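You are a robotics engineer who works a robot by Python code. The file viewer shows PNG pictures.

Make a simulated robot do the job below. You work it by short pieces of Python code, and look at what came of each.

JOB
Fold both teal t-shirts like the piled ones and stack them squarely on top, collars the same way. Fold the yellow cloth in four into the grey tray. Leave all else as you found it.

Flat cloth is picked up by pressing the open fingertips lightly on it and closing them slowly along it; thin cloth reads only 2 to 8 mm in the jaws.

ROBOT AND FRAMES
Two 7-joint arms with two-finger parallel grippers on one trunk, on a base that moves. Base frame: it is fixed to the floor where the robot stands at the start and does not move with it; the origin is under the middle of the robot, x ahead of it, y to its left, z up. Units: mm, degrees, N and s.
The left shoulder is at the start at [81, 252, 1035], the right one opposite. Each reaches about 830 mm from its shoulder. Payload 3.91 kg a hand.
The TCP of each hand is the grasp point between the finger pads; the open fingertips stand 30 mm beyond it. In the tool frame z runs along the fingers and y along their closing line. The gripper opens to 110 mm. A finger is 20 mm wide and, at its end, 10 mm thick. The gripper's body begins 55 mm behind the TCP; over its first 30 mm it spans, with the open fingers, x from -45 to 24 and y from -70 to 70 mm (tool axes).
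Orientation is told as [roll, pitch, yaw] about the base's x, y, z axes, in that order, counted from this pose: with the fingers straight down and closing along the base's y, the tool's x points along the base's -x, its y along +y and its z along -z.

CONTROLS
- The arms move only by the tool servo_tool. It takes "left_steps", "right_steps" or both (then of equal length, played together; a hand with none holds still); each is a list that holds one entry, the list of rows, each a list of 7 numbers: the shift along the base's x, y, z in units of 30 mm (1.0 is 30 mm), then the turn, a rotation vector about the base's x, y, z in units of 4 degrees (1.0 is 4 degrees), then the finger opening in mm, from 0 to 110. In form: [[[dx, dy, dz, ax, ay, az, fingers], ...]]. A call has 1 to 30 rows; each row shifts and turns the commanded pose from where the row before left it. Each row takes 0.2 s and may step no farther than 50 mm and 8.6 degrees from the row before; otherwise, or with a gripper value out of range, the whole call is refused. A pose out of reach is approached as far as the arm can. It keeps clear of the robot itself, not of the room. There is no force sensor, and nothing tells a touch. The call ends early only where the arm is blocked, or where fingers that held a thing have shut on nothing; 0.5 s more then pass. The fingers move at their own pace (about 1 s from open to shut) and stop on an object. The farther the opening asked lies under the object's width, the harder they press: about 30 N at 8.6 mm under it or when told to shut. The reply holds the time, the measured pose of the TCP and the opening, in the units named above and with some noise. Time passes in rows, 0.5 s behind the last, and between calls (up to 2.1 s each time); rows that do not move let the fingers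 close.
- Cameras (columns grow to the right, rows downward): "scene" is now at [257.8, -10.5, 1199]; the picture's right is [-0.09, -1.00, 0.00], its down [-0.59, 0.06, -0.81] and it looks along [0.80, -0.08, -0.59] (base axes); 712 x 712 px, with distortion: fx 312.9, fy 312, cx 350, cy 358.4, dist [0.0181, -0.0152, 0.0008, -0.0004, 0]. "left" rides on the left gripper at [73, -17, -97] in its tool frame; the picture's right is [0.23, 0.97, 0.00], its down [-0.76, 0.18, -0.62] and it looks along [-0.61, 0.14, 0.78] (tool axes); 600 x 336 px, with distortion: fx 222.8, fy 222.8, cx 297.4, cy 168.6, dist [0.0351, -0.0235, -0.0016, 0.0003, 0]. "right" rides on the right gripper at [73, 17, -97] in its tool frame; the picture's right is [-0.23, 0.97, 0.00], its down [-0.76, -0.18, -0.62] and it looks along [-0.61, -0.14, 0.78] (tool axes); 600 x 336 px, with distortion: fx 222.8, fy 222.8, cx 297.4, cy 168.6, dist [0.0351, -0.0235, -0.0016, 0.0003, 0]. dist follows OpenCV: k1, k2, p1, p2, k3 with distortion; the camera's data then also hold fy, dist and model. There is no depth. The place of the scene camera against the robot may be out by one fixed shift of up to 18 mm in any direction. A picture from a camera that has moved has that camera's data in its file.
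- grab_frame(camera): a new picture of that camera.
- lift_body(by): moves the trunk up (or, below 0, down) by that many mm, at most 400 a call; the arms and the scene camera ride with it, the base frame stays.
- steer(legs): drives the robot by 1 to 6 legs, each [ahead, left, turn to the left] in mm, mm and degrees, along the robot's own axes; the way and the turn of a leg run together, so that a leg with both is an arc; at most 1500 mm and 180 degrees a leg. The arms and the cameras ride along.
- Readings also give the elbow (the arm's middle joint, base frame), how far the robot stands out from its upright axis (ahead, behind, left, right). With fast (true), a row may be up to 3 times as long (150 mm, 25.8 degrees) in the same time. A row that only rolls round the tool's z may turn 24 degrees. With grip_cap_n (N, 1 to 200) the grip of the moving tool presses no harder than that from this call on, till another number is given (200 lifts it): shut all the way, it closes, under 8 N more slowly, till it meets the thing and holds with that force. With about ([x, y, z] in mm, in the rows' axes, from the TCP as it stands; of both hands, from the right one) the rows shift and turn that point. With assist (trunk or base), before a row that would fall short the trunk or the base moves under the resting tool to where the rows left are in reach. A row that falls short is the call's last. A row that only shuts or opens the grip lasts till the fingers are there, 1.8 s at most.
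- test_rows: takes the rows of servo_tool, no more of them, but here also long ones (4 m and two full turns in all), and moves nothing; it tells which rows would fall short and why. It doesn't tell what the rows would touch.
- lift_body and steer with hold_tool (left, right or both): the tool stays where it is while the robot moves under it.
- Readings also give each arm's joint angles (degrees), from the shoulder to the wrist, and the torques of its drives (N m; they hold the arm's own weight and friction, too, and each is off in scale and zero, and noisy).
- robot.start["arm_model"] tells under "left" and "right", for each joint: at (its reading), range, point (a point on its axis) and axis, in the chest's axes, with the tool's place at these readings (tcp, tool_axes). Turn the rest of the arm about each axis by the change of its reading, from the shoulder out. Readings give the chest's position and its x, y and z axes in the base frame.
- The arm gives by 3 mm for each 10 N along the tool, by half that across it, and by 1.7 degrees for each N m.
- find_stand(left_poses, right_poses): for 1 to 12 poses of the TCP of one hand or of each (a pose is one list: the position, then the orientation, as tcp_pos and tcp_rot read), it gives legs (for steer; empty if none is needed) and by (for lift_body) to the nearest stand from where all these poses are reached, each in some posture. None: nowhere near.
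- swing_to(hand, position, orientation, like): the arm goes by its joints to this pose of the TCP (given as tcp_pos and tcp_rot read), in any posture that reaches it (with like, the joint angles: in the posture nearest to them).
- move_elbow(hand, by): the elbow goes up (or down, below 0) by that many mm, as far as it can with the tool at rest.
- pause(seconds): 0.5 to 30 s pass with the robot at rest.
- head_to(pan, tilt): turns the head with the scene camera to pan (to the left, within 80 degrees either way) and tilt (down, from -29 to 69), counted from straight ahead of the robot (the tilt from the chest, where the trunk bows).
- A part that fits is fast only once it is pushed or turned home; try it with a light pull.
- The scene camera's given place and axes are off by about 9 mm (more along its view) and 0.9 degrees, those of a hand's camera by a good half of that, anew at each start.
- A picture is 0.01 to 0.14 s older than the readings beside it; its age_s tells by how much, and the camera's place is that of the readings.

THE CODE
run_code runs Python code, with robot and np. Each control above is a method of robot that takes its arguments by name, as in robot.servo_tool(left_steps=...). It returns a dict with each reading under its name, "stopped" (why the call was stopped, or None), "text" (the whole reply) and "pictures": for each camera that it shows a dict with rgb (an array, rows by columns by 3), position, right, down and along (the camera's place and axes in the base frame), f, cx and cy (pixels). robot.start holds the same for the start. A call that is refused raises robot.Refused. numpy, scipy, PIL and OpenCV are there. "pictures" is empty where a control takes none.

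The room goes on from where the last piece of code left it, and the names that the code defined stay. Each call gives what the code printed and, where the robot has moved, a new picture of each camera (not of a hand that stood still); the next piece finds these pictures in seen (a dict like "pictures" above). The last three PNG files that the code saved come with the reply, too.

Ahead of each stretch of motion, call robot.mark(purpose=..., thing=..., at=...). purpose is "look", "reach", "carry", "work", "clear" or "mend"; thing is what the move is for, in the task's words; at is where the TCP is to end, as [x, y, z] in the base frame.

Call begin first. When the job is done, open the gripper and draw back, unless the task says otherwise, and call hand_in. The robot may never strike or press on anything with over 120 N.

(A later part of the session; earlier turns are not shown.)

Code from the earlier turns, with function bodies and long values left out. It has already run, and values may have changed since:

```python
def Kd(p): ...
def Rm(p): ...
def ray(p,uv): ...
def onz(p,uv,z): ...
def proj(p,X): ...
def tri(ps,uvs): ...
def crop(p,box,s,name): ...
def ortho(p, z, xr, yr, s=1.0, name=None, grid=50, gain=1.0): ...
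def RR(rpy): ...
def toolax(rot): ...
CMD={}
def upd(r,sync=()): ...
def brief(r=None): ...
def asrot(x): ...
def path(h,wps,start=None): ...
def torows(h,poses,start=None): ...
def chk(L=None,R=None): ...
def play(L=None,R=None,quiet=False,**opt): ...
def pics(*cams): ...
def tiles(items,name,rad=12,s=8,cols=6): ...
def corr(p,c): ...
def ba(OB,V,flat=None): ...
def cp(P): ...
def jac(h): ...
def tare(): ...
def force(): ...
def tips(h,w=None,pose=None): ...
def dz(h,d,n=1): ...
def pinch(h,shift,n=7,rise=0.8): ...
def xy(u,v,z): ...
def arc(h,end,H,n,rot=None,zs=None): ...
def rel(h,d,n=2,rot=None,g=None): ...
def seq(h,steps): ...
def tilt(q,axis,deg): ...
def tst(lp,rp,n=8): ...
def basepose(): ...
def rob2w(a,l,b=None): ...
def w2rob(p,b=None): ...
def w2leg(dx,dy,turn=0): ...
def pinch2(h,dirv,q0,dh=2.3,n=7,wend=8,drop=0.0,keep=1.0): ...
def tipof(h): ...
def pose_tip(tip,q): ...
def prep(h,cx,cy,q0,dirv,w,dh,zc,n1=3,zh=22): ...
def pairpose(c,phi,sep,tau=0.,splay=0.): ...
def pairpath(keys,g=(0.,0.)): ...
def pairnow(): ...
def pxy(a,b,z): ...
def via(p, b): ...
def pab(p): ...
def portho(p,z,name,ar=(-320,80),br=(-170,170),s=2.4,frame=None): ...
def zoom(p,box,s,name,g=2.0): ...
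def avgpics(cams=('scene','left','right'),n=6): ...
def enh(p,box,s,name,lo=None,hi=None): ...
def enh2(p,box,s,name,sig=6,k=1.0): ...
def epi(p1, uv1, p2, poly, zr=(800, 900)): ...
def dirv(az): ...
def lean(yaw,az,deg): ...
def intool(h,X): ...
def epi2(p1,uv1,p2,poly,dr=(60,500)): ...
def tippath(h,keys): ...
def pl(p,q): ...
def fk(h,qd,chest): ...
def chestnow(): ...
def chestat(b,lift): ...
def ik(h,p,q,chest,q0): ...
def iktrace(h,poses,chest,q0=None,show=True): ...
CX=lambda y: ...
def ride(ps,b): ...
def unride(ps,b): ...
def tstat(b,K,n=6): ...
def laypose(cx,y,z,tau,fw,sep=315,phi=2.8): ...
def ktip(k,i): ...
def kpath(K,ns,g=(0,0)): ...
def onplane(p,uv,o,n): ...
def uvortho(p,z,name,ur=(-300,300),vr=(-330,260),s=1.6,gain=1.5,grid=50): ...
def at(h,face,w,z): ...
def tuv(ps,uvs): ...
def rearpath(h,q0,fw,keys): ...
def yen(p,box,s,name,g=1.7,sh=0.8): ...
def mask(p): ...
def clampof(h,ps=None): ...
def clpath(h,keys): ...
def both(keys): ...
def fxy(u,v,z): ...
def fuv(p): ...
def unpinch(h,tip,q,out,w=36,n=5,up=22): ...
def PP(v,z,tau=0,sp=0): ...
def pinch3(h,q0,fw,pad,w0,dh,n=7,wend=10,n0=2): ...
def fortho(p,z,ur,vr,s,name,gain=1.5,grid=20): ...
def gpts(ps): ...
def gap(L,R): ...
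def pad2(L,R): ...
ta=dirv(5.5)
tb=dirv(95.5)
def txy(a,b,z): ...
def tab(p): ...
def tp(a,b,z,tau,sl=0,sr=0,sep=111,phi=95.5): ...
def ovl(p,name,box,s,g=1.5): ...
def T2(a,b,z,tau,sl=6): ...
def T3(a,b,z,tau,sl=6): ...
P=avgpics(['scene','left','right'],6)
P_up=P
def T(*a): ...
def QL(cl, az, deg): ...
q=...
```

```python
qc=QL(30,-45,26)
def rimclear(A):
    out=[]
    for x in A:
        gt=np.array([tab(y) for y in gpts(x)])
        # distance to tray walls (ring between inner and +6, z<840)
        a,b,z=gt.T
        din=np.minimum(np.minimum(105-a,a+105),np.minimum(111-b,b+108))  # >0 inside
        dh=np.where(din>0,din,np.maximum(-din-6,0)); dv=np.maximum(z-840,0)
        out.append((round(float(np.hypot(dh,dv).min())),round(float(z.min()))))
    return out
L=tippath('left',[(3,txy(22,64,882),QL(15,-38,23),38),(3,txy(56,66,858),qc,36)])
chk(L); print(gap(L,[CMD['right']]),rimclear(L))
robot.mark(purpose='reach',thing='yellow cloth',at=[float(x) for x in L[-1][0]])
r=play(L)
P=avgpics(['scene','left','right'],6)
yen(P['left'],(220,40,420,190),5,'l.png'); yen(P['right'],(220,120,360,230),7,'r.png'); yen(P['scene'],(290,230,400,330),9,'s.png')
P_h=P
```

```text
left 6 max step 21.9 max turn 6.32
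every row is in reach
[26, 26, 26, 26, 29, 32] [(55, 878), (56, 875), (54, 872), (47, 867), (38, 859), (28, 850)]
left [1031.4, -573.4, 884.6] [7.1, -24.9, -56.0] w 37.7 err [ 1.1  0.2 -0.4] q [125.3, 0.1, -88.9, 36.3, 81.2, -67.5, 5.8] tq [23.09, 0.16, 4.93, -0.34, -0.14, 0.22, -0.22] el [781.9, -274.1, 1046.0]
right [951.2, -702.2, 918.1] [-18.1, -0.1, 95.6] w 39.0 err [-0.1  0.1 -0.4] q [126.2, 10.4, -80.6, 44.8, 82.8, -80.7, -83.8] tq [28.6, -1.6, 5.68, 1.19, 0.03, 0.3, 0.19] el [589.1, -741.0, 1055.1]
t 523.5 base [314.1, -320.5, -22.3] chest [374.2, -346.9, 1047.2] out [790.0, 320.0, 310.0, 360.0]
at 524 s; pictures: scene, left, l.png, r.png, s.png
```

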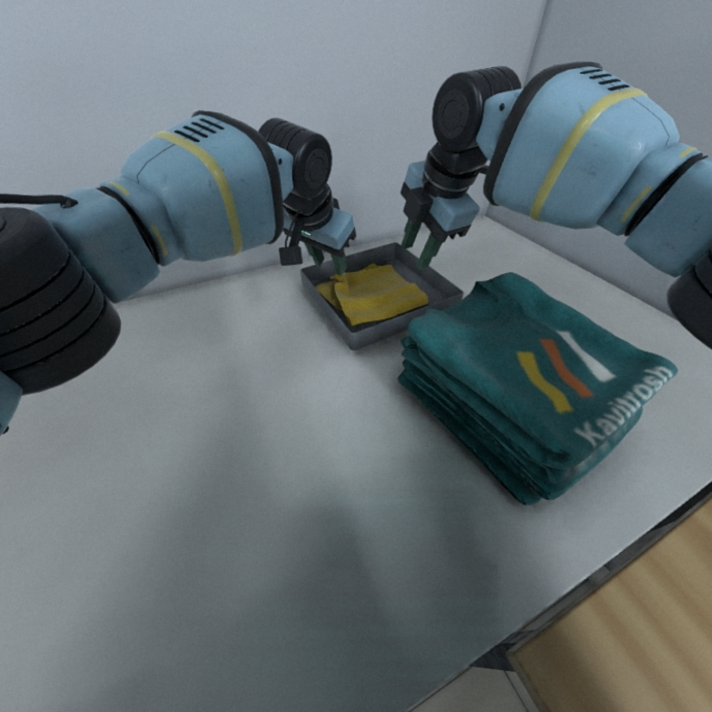

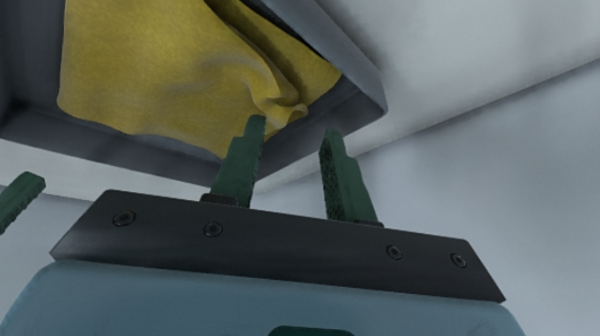

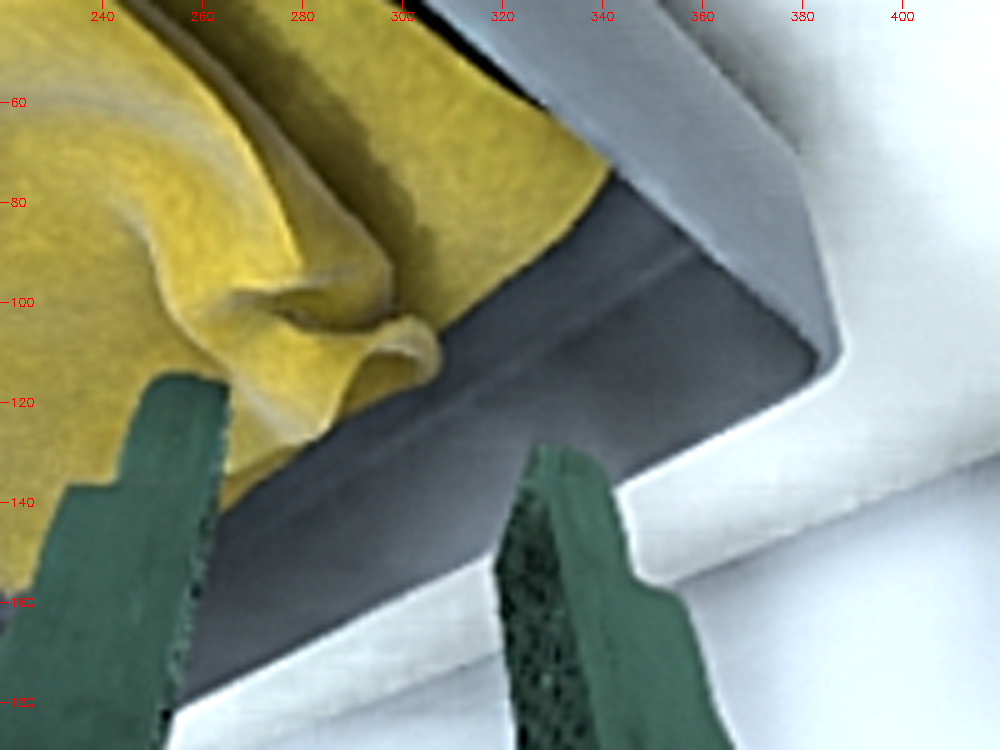

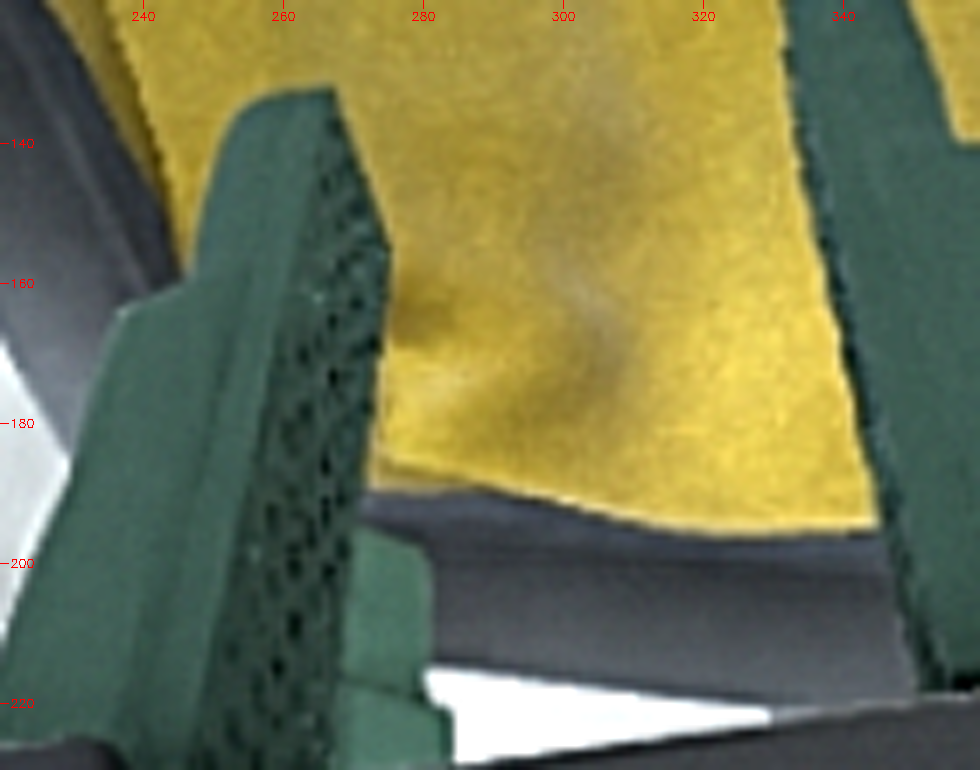

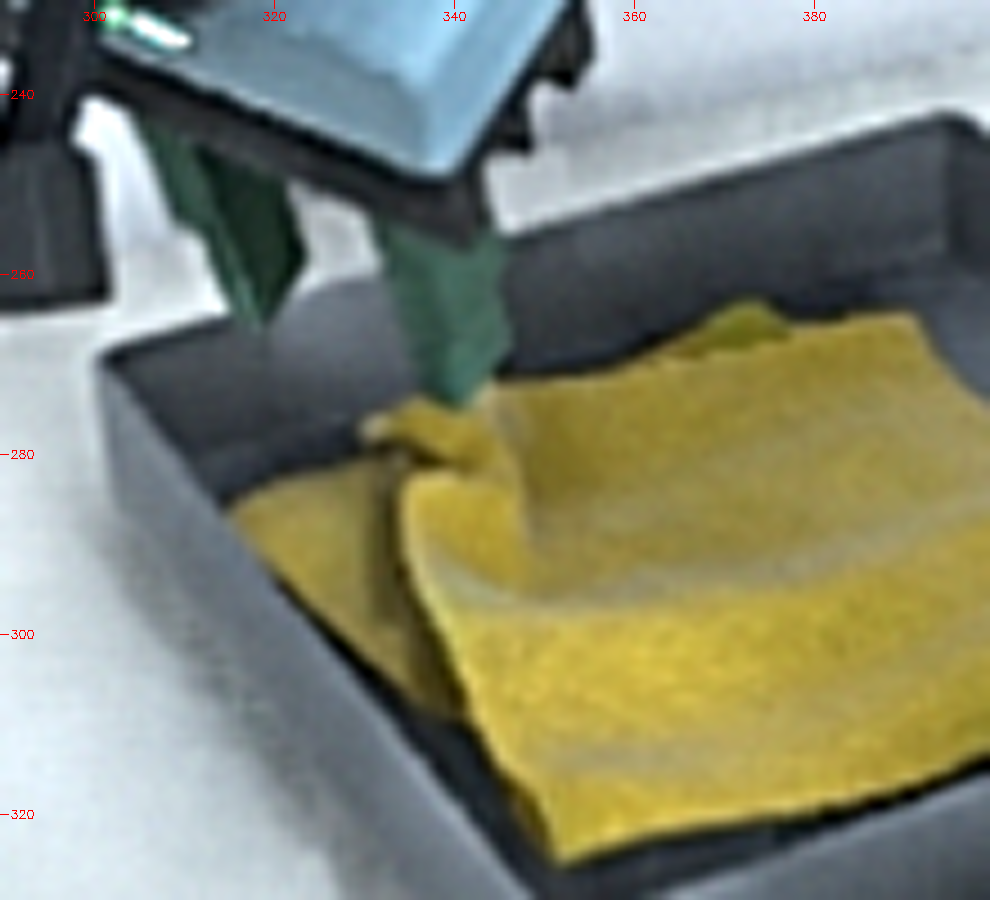

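```python
for nm,u1,u2,us in [('tip',(371.5,93.5),(302.5,103),(330,277.5)),('tip far',(377,100),(307.5,111),None),('ridge far',(364,117),(284,126),(341,272)),('valley in',(344,114),(262,106),None),('edge top',(355,95),(279,94),None),('edge out',(364,92),(297.5,94),None),('ridge start',(329,105),(244,80),None),('loop in',(368.5,101),(290,112),None)]:
    X,e=tri([P_up['left'],P_h['left']],[u1,u2]); s=f'{nm} {tab(X)} {np.round(e,1)}'
    if us:
        X,e=tri([P_up['left'],P_h['left'],P_up['scene']],[u1,u2,us]); s+=f'  3v {tab(X)} {np.round(e,1)}'
    print(s)
fortho(P_h['left'],828,(0,120),(0,120),8,'ol.png',grid=10); fortho(P_up['left'],828,(0,120),(0,120),8,'ol2.png',grid=10)
```

```text
tip [ 65.   67.4 827.2] [0.1 0.1]  3v [ 61.9  69.8 831.2] [0.6 0.6 0.4]
tip far [ 81.3  57.3 820. ] [0.7 0.7]
ridge far [ 66.2  43.5 833. ] [1. 1.]  3v [ 65.6  44.1 833.9] [1.2 1.  0.2]
valley in [ 47.1  40.4 822.6] [0.1 0.1]
edge top [ 42.4  67.8 833.2] [0.1 0.1]
edge out [ 64.2  63.2 816.3] [0.3 0.3]
ridge start [ 25.9  49.7 819.8] [1.4 1.4]
loop in [ 52.4  67.5 842.6] [0.1 0.1]
at 524 s; pictures: ol.png, ol2.png
```

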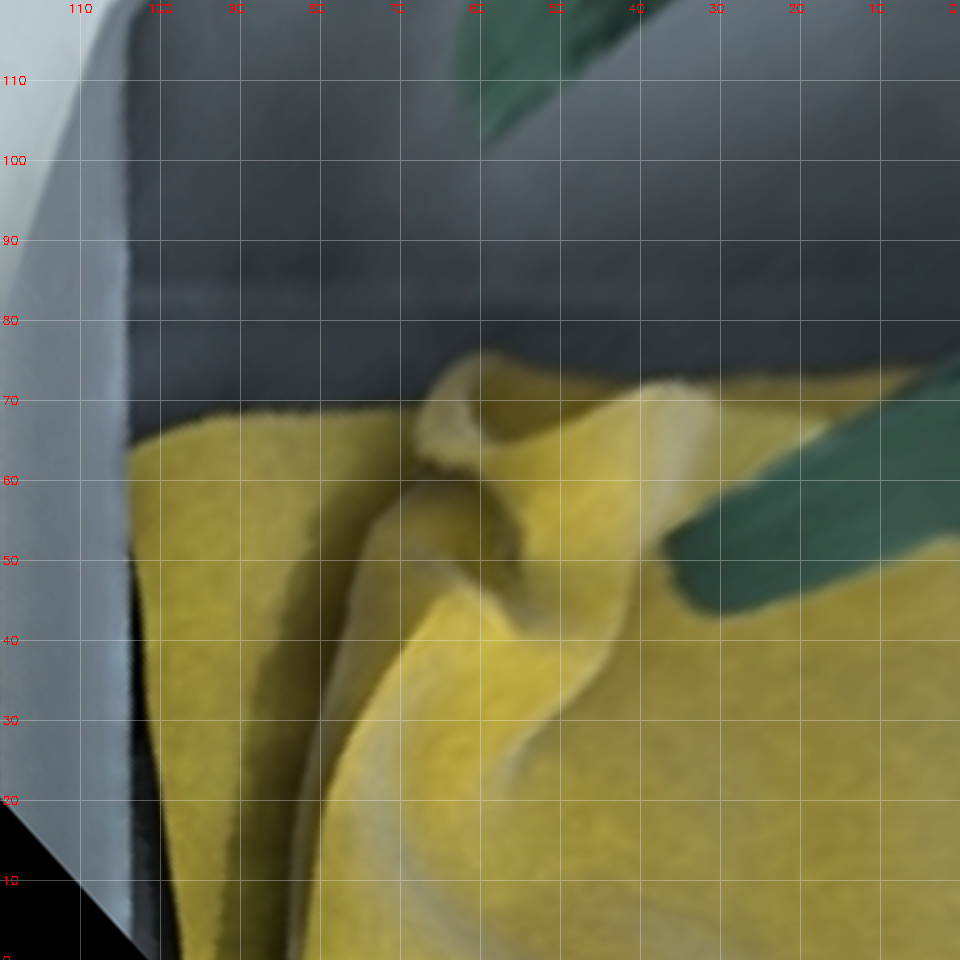

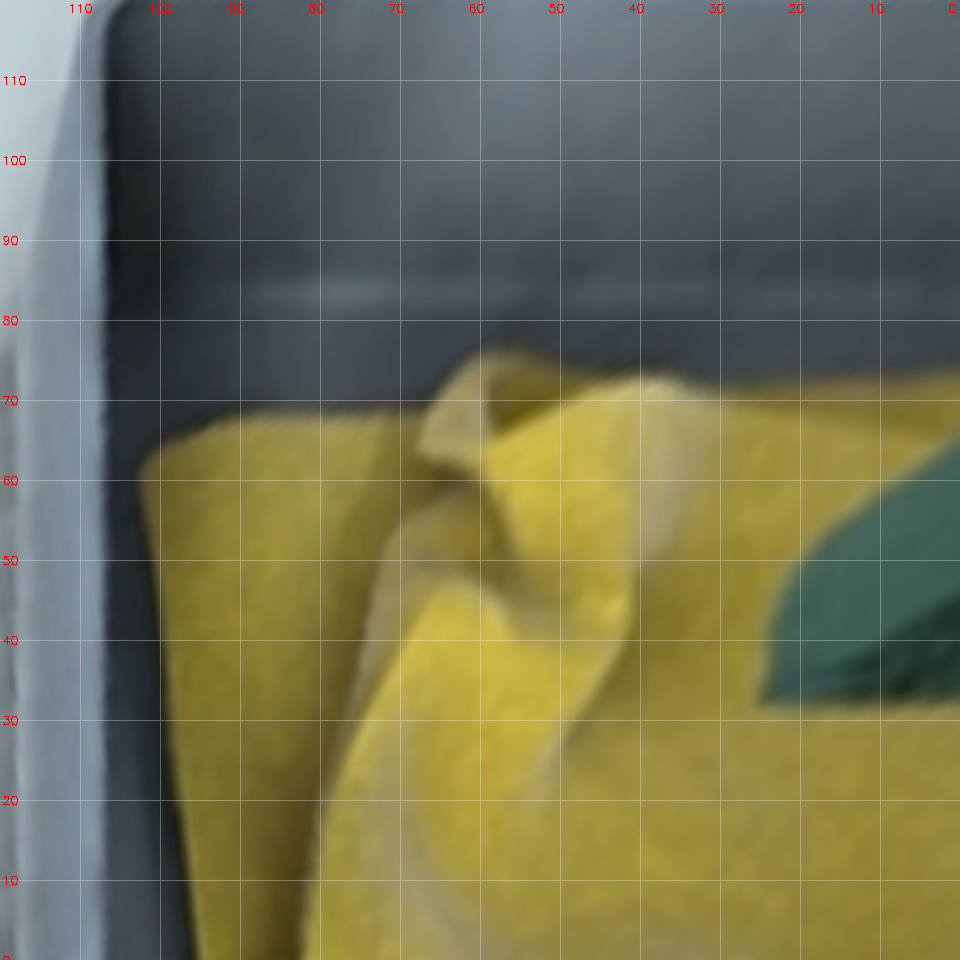

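```python
L=tippath('left',[(2,txy(63,66,842),qc,28),(3,txy(66,63,820),qc,27)])
chk(L); print(gap(L,[CMD['right']]),rimclear(L))
robot.mark(purpose='reach',thing='yellow cloth',at=[float(x) for x in L[-1][0]])
r=play(L)
P=avgpics(['scene','left','right'],5)
yen(P['left'],(220,60,400,200),6,'l.png'); yen(P['right'],(220,120,360,230),7,'r.png'); yen(P['scene'],(290,230,400,330),9,'s.png')
```

```text
left 5 max step 9.3 max turn 0.0
every row is in reach
[36, 38, 39, 41, 44] [(24, 842), (18, 835), (14, 827), (13, 820), (13, 813)]
left [1040.3, -575.5, 846.5] [7.2, -24.9, -56.1] w 27.7 err [-0.2  0.1 -0.5] q [121.6, -3.2, -88.3, 28.6, 80.3, -64.0, 1.3] tq [23.6, -0.27, 4.18, -0.14, -0.03, 0.41, -0.19] el [772.0, -291.0, 1025.0]
right [951.1, -702.1, 918.0] [-18.1, -0.1, 95.6] w 39.0 err [-0.2  0.2 -0.5] q [126.2, 10.4, -80.6, 44.8, 82.8, -80.7, -83.8] tq [28.55, -1.2, 5.73, 1.61, 0.04, 0.31, 0.18] el [589.1, -741.0, 1055.1]
t 524.8 base [314.1, -320.5, -22.3] chest [374.2, -346.9, 1047.2] out [800.0, 320.0, 310.0, 360.0]
at 525 s; pictures: scene, left, l.png, r.png, s.png
```

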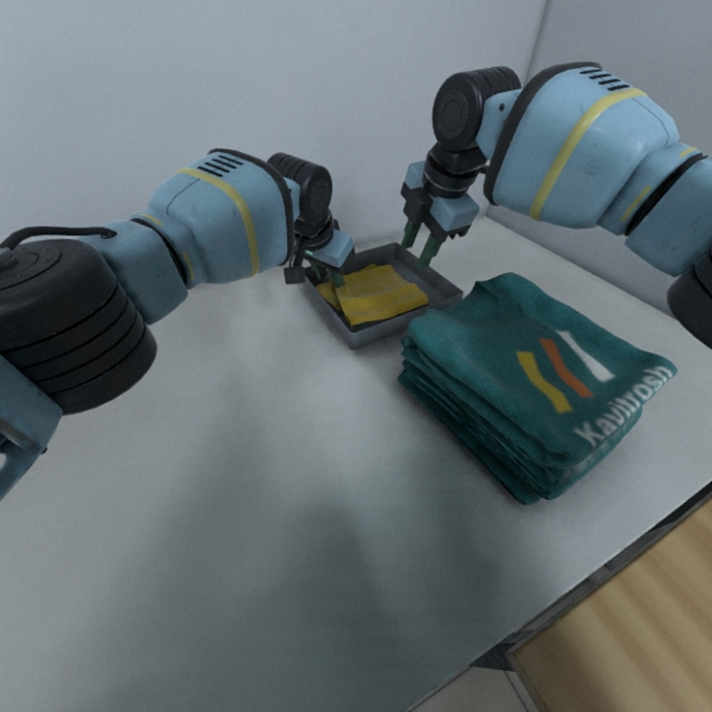

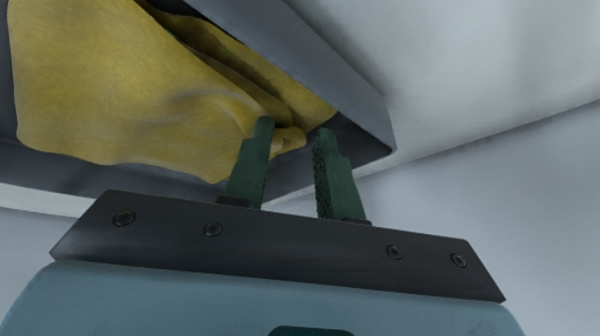

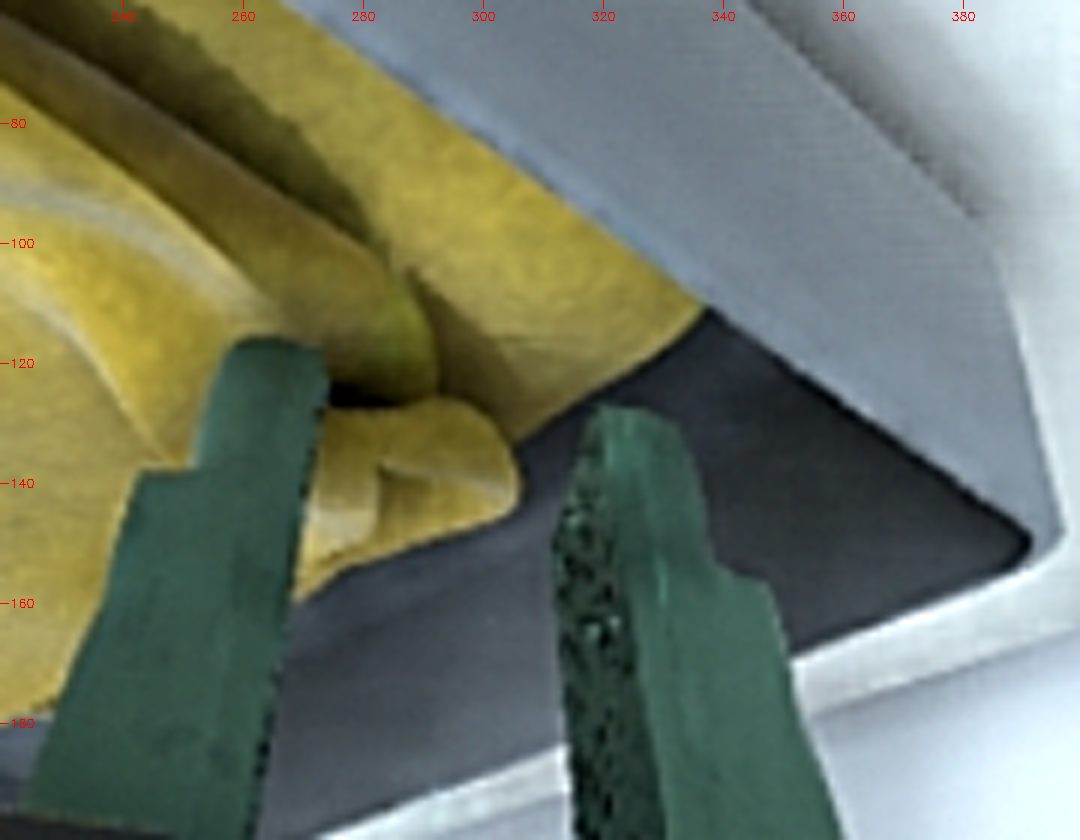

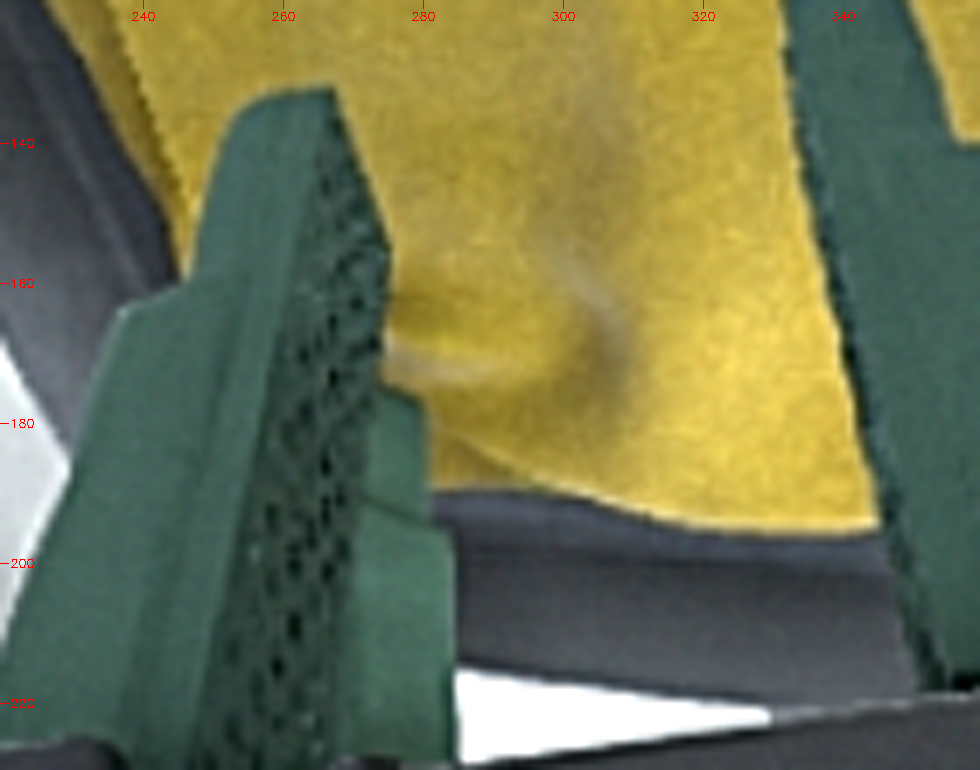

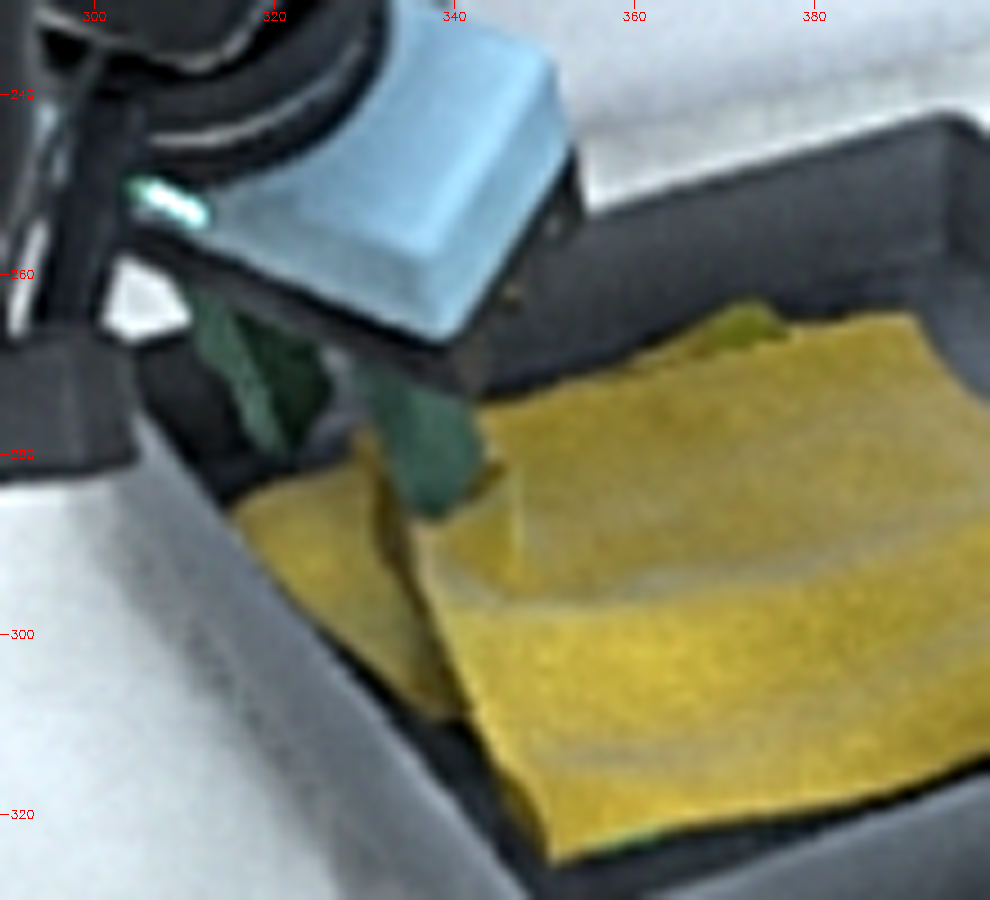

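```python
yen(P['scene'],(310,260,360,300),20,'s.png',g=2.0)
p,q,g=CMD['left']; Tm=toolax(q)
for nm,ul,us in [('tipfar',(305,143),(329.5,277.5)),('tip',(294,126),(329.5,279)),('tube',(291,120),(331.5,286))]:
    X,e=tri([P['left'],P['scene']],[ul,us]); print(nm,tab(X),np.round(e,1),'tool',np.round((X-p)@Tm,1))
def ftips(ps):
    p,q,g=ps; T=toolax(q)
    return np.array([p+T@np.array([x,y,30.]) for y in(-g/2,g/2) for x in(10,-10)])
F=ftips(CMD['left']); print(np.round(proj(P['left'],F),1), np.round(proj(P['scene'],F),1),[tab(f) for f in F])
for z in (810,815,820,825): print(z,[tab(x) for x in onz(P['left'],[(305,143),(294,126),(291,120)],z)])
```

```text
tipfar [ 73.3  66.  824.4] [0.2 0.2] tool [-2.6  8.2 27.4]
tip [ 54.6  75.3 829.7] [3.8 3.8] tool [10.6 -2.1 13.9]
tube [ 57.8  69.5 815. ] [0.4 0.4] tool [10.8 -4.1 29.9]
[[276.3 117.4]
 [271.7 143.7]
 [317.3 125.8]
 [309.6 150.7]] [[335.7 287.3]
 [340.9 279.2]
 [324.3 282.1]
 [329.4 274.2]] [array([ 50.2,  64. , 814.2]), array([ 58.9,  48. , 822.7]), array([ 73.1,  78. , 817.3]), array([ 81.8,  62. , 825.8])]
810 [array([ 90.3,  49.6, 810. ]), array([ 68.6,  60.4, 810. ]), array([ 62.6,  64.1, 810. ])]
815 [array([ 84.5,  55.2, 815. ]), array([ 64. ,  65.5, 815. ]), array([ 58.3,  68.9, 815. ])]
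820 [array([ 78.8,  60.7, 820. ]), array([ 59.4,  70.5, 820. ]), array([ 54. ,  73.8, 820. ])]
825 [array([ 73. ,  66.3, 825. ]), array([ 54.7,  75.5, 825. ]), array([ 49.7,  78.6, 825. ])]
at 525 s; pictures: s.png
```

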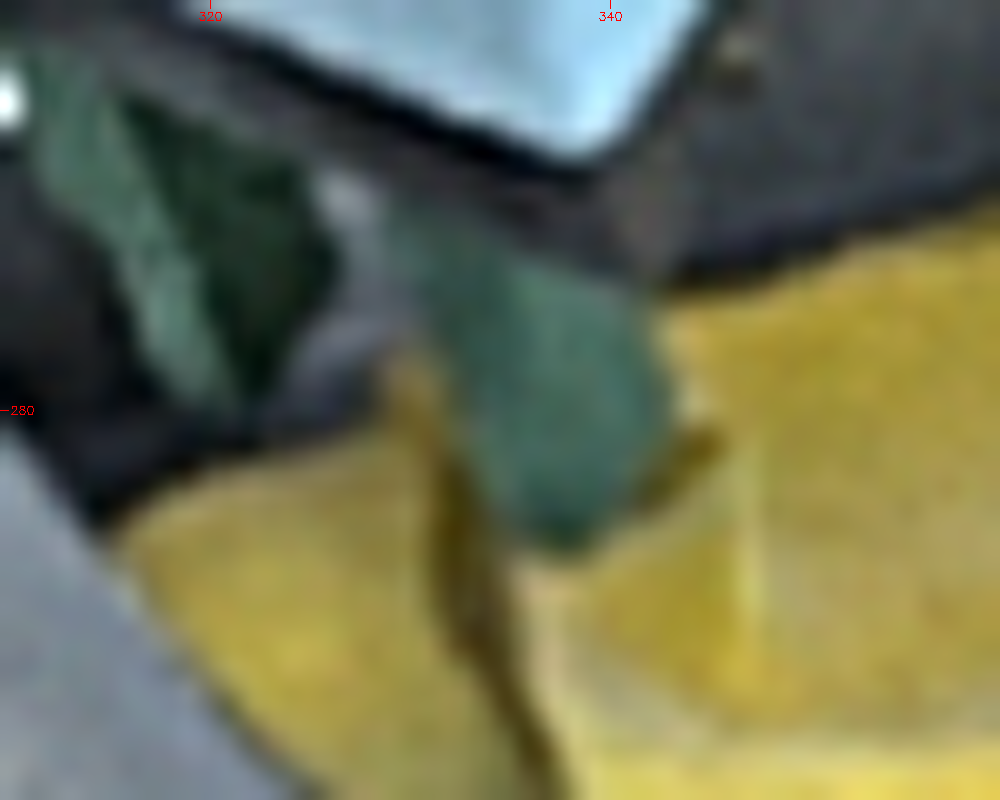

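```python
ks=[(2,txy(68,60,816.5),qc,27)]
for w in (22,17,12,8):
    s=(27-w)/2
    ks.append((1,txy(68+0.866*s,60+0.5*s,816.5-s*0.12),qc,w))
ks+=[(1,txy(78,65.8,815.3),qc,0),(2,txy(78,65.8,815.3),qc,0)]
L=tippath('left',ks)
chk(L); print(rimclear(L))
robot.mark(purpose='work',thing='yellow cloth',at=[float(x) for x in L[-1][0]])
r=play(L)
P=avgpics(['scene','left'],5)
yen(P['left'],(220,60,400,200),6,'l.png'); yen(P['scene'],(290,230,400,330),9,'s.png')
```

```text
left 9 max step 3.3 max turn 0.0
every row is in reach
[(12, 811), (11, 809), (11, 809), (11, 809), (11, 809), (11, 809), (12, 810), (12, 810), (12, 810)]
left [1052.0, -571.3, 842.4] [7.2, -24.9, -56.2] w 2.2 err [-0.2  0.4  0.1] q [121.1, -8.0, -86.4, 16.7, 81.7, -63.1, -6.6] tq [22.81, -0.6, 2.81, -0.19, -0.12, 0.38, -0.13] el [756.7, -314.2, 1023.0]
right [951.0, -702.2, 918.2] [-18.1, -0.1, 95.6] w 39.0 err [-0.3  0.1 -0.3] q [126.2, 10.4, -80.6, 44.8, 82.8, -80.7, -83.8] tq [28.32, -1.3, 5.75, 1.39, 0.07, 0.33, 0.2] el [589.1, -741.0, 1055.1]
t 526.7 base [314.1, -320.5, -22.3] chest [374.0, -346.9, 1047.2] out [800.0, 320.0, 310.0, 360.0]
at 527 s; pictures: scene, left, l.png, s.png
```

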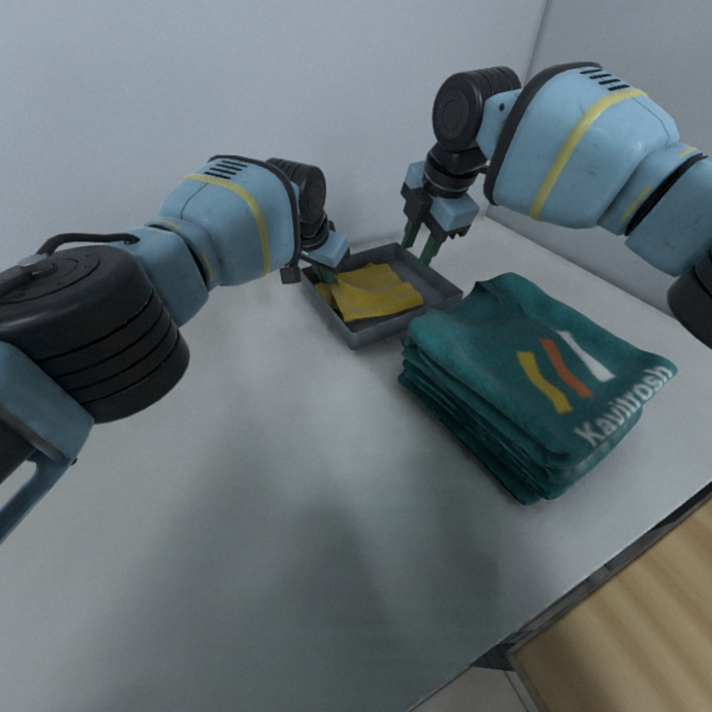

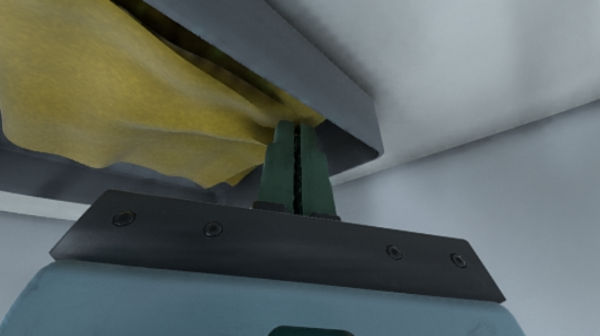

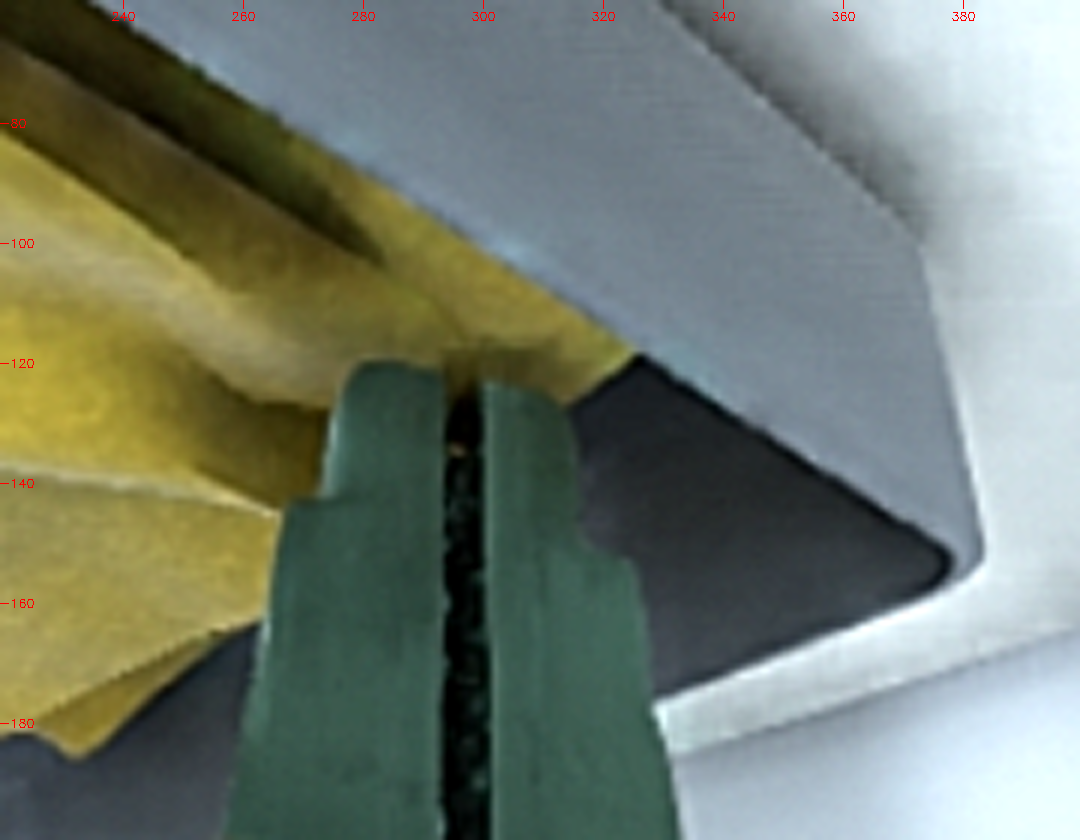

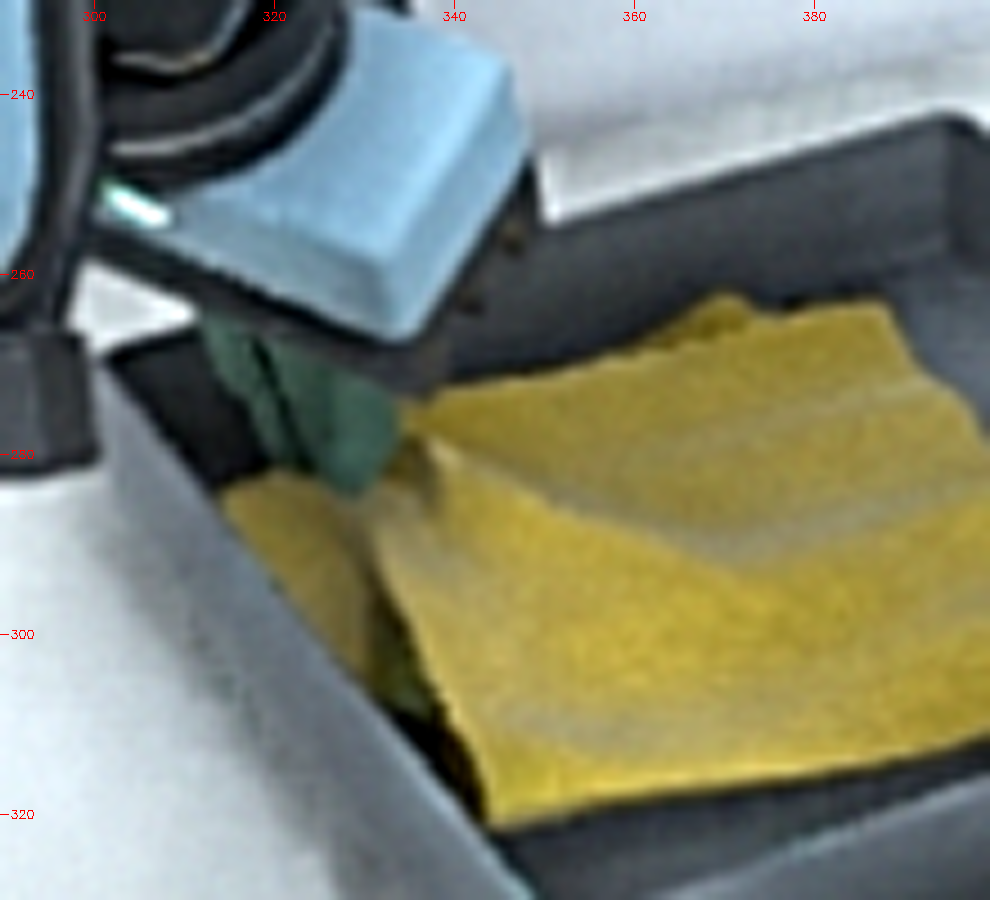

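```python
P=avgpics(['scene','left','right'],6)
fortho(P['left'],812,(-120,120),(-120,120),4,'ol.png'); fortho(P['right'],812,(-120,120),(-120,120),4,'or.png'); fortho(P['scene'],812,(-120,120),(-120,120),4,'os.png')
```

```text
at 527 s; pictures: ol.png, or.png, os.png
```

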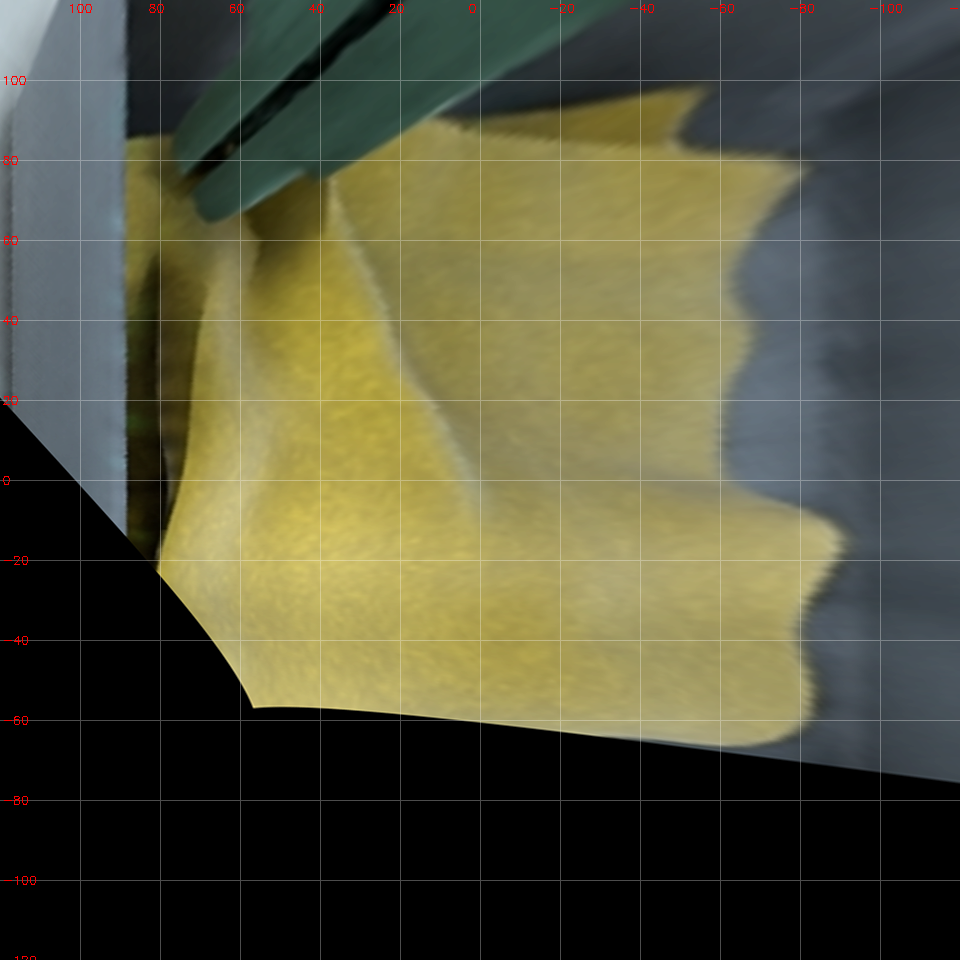

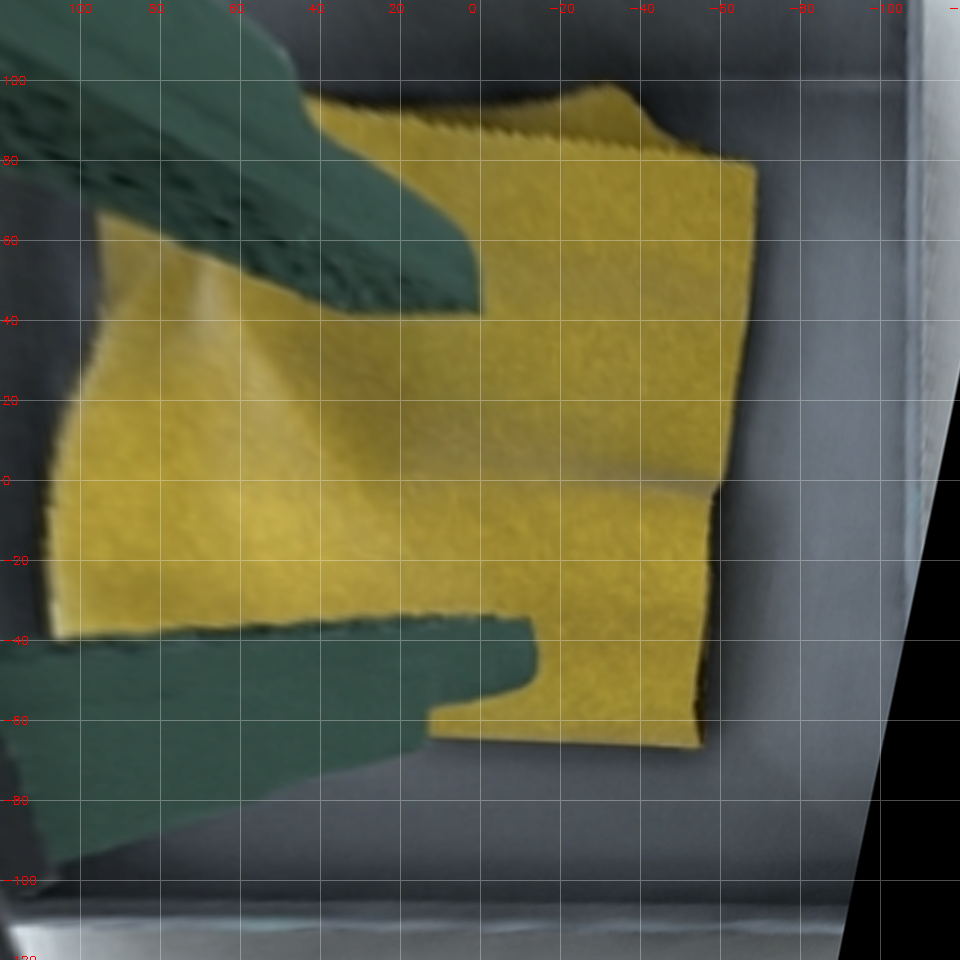

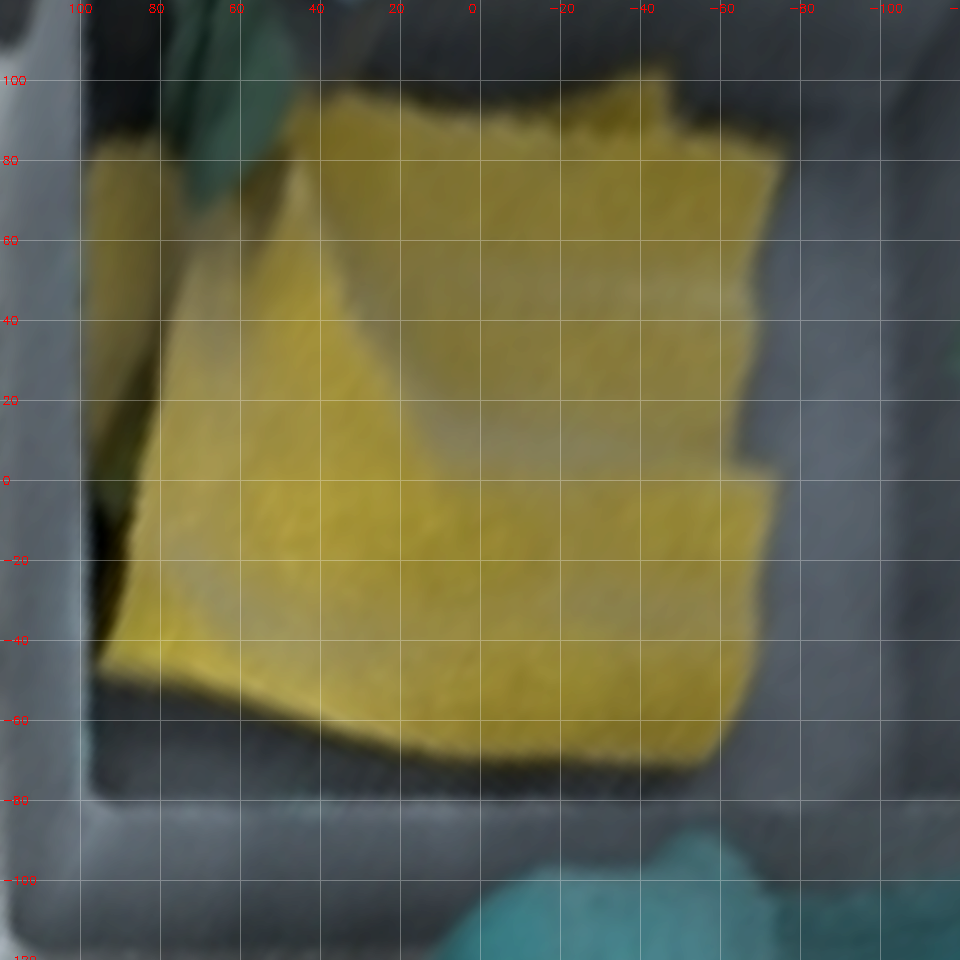

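```python
L=tippath('left',[(3,txy(78,72,830),qc,0),(4,txy(83,90,830),qc,0)])
chk(L); print(rimclear(L))
robot.mark(purpose='work',thing='yellow cloth',at=[float(x) for x in L[-1][0]])
r=play(L)
P=avgpics(['scene','left','right'],5)
yen(P['left'],(120,20,400,220),4,'l.png'); yen(P['scene'],(290,230,450,350),6,'s.png'); fortho(P['right'],812,(-120,120),(-120,120),4,'or.png')
```

```text
left 7 max step 7.199999999999999 max turn 0.0
every row is in reach
[(13, 817), (13, 822), (12, 824), (12, 824), (11, 824), (9, 824), (3, 824)]
left [1055.4, -546.9, 857.0] [7.3, -24.9, -56.2] w 2.2 err [0.6 0.2 0. ] q [123.2, 2.4, -91.1, 34.4, 83.4, -64.1, 1.4] tq [22.94, -0.14, 5.54, -0.91, -0.13, 0.24, -0.23] el [788.1, -261.9, 1032.8]
right [951.0, -702.3, 918.0] [-18.1, -0.1, 95.6] w 39.0 err [-0.3 -0.  -0.5] q [126.2, 10.4, -80.6, 44.8, 82.8, -80.7, -83.8] tq [28.6, -1.44, 5.65, 1.58, 0.05, 0.3, 0.18] el [589.1, -741.0, 1055.1]
t 528.6 base [314.1, -320.5, -22.3] chest [374.0, -347.0, 1047.5] out [800.0, 320.0, 310.0, 360.0]
at 529 s; pictures: scene, left, l.png, s.png, or.png
```

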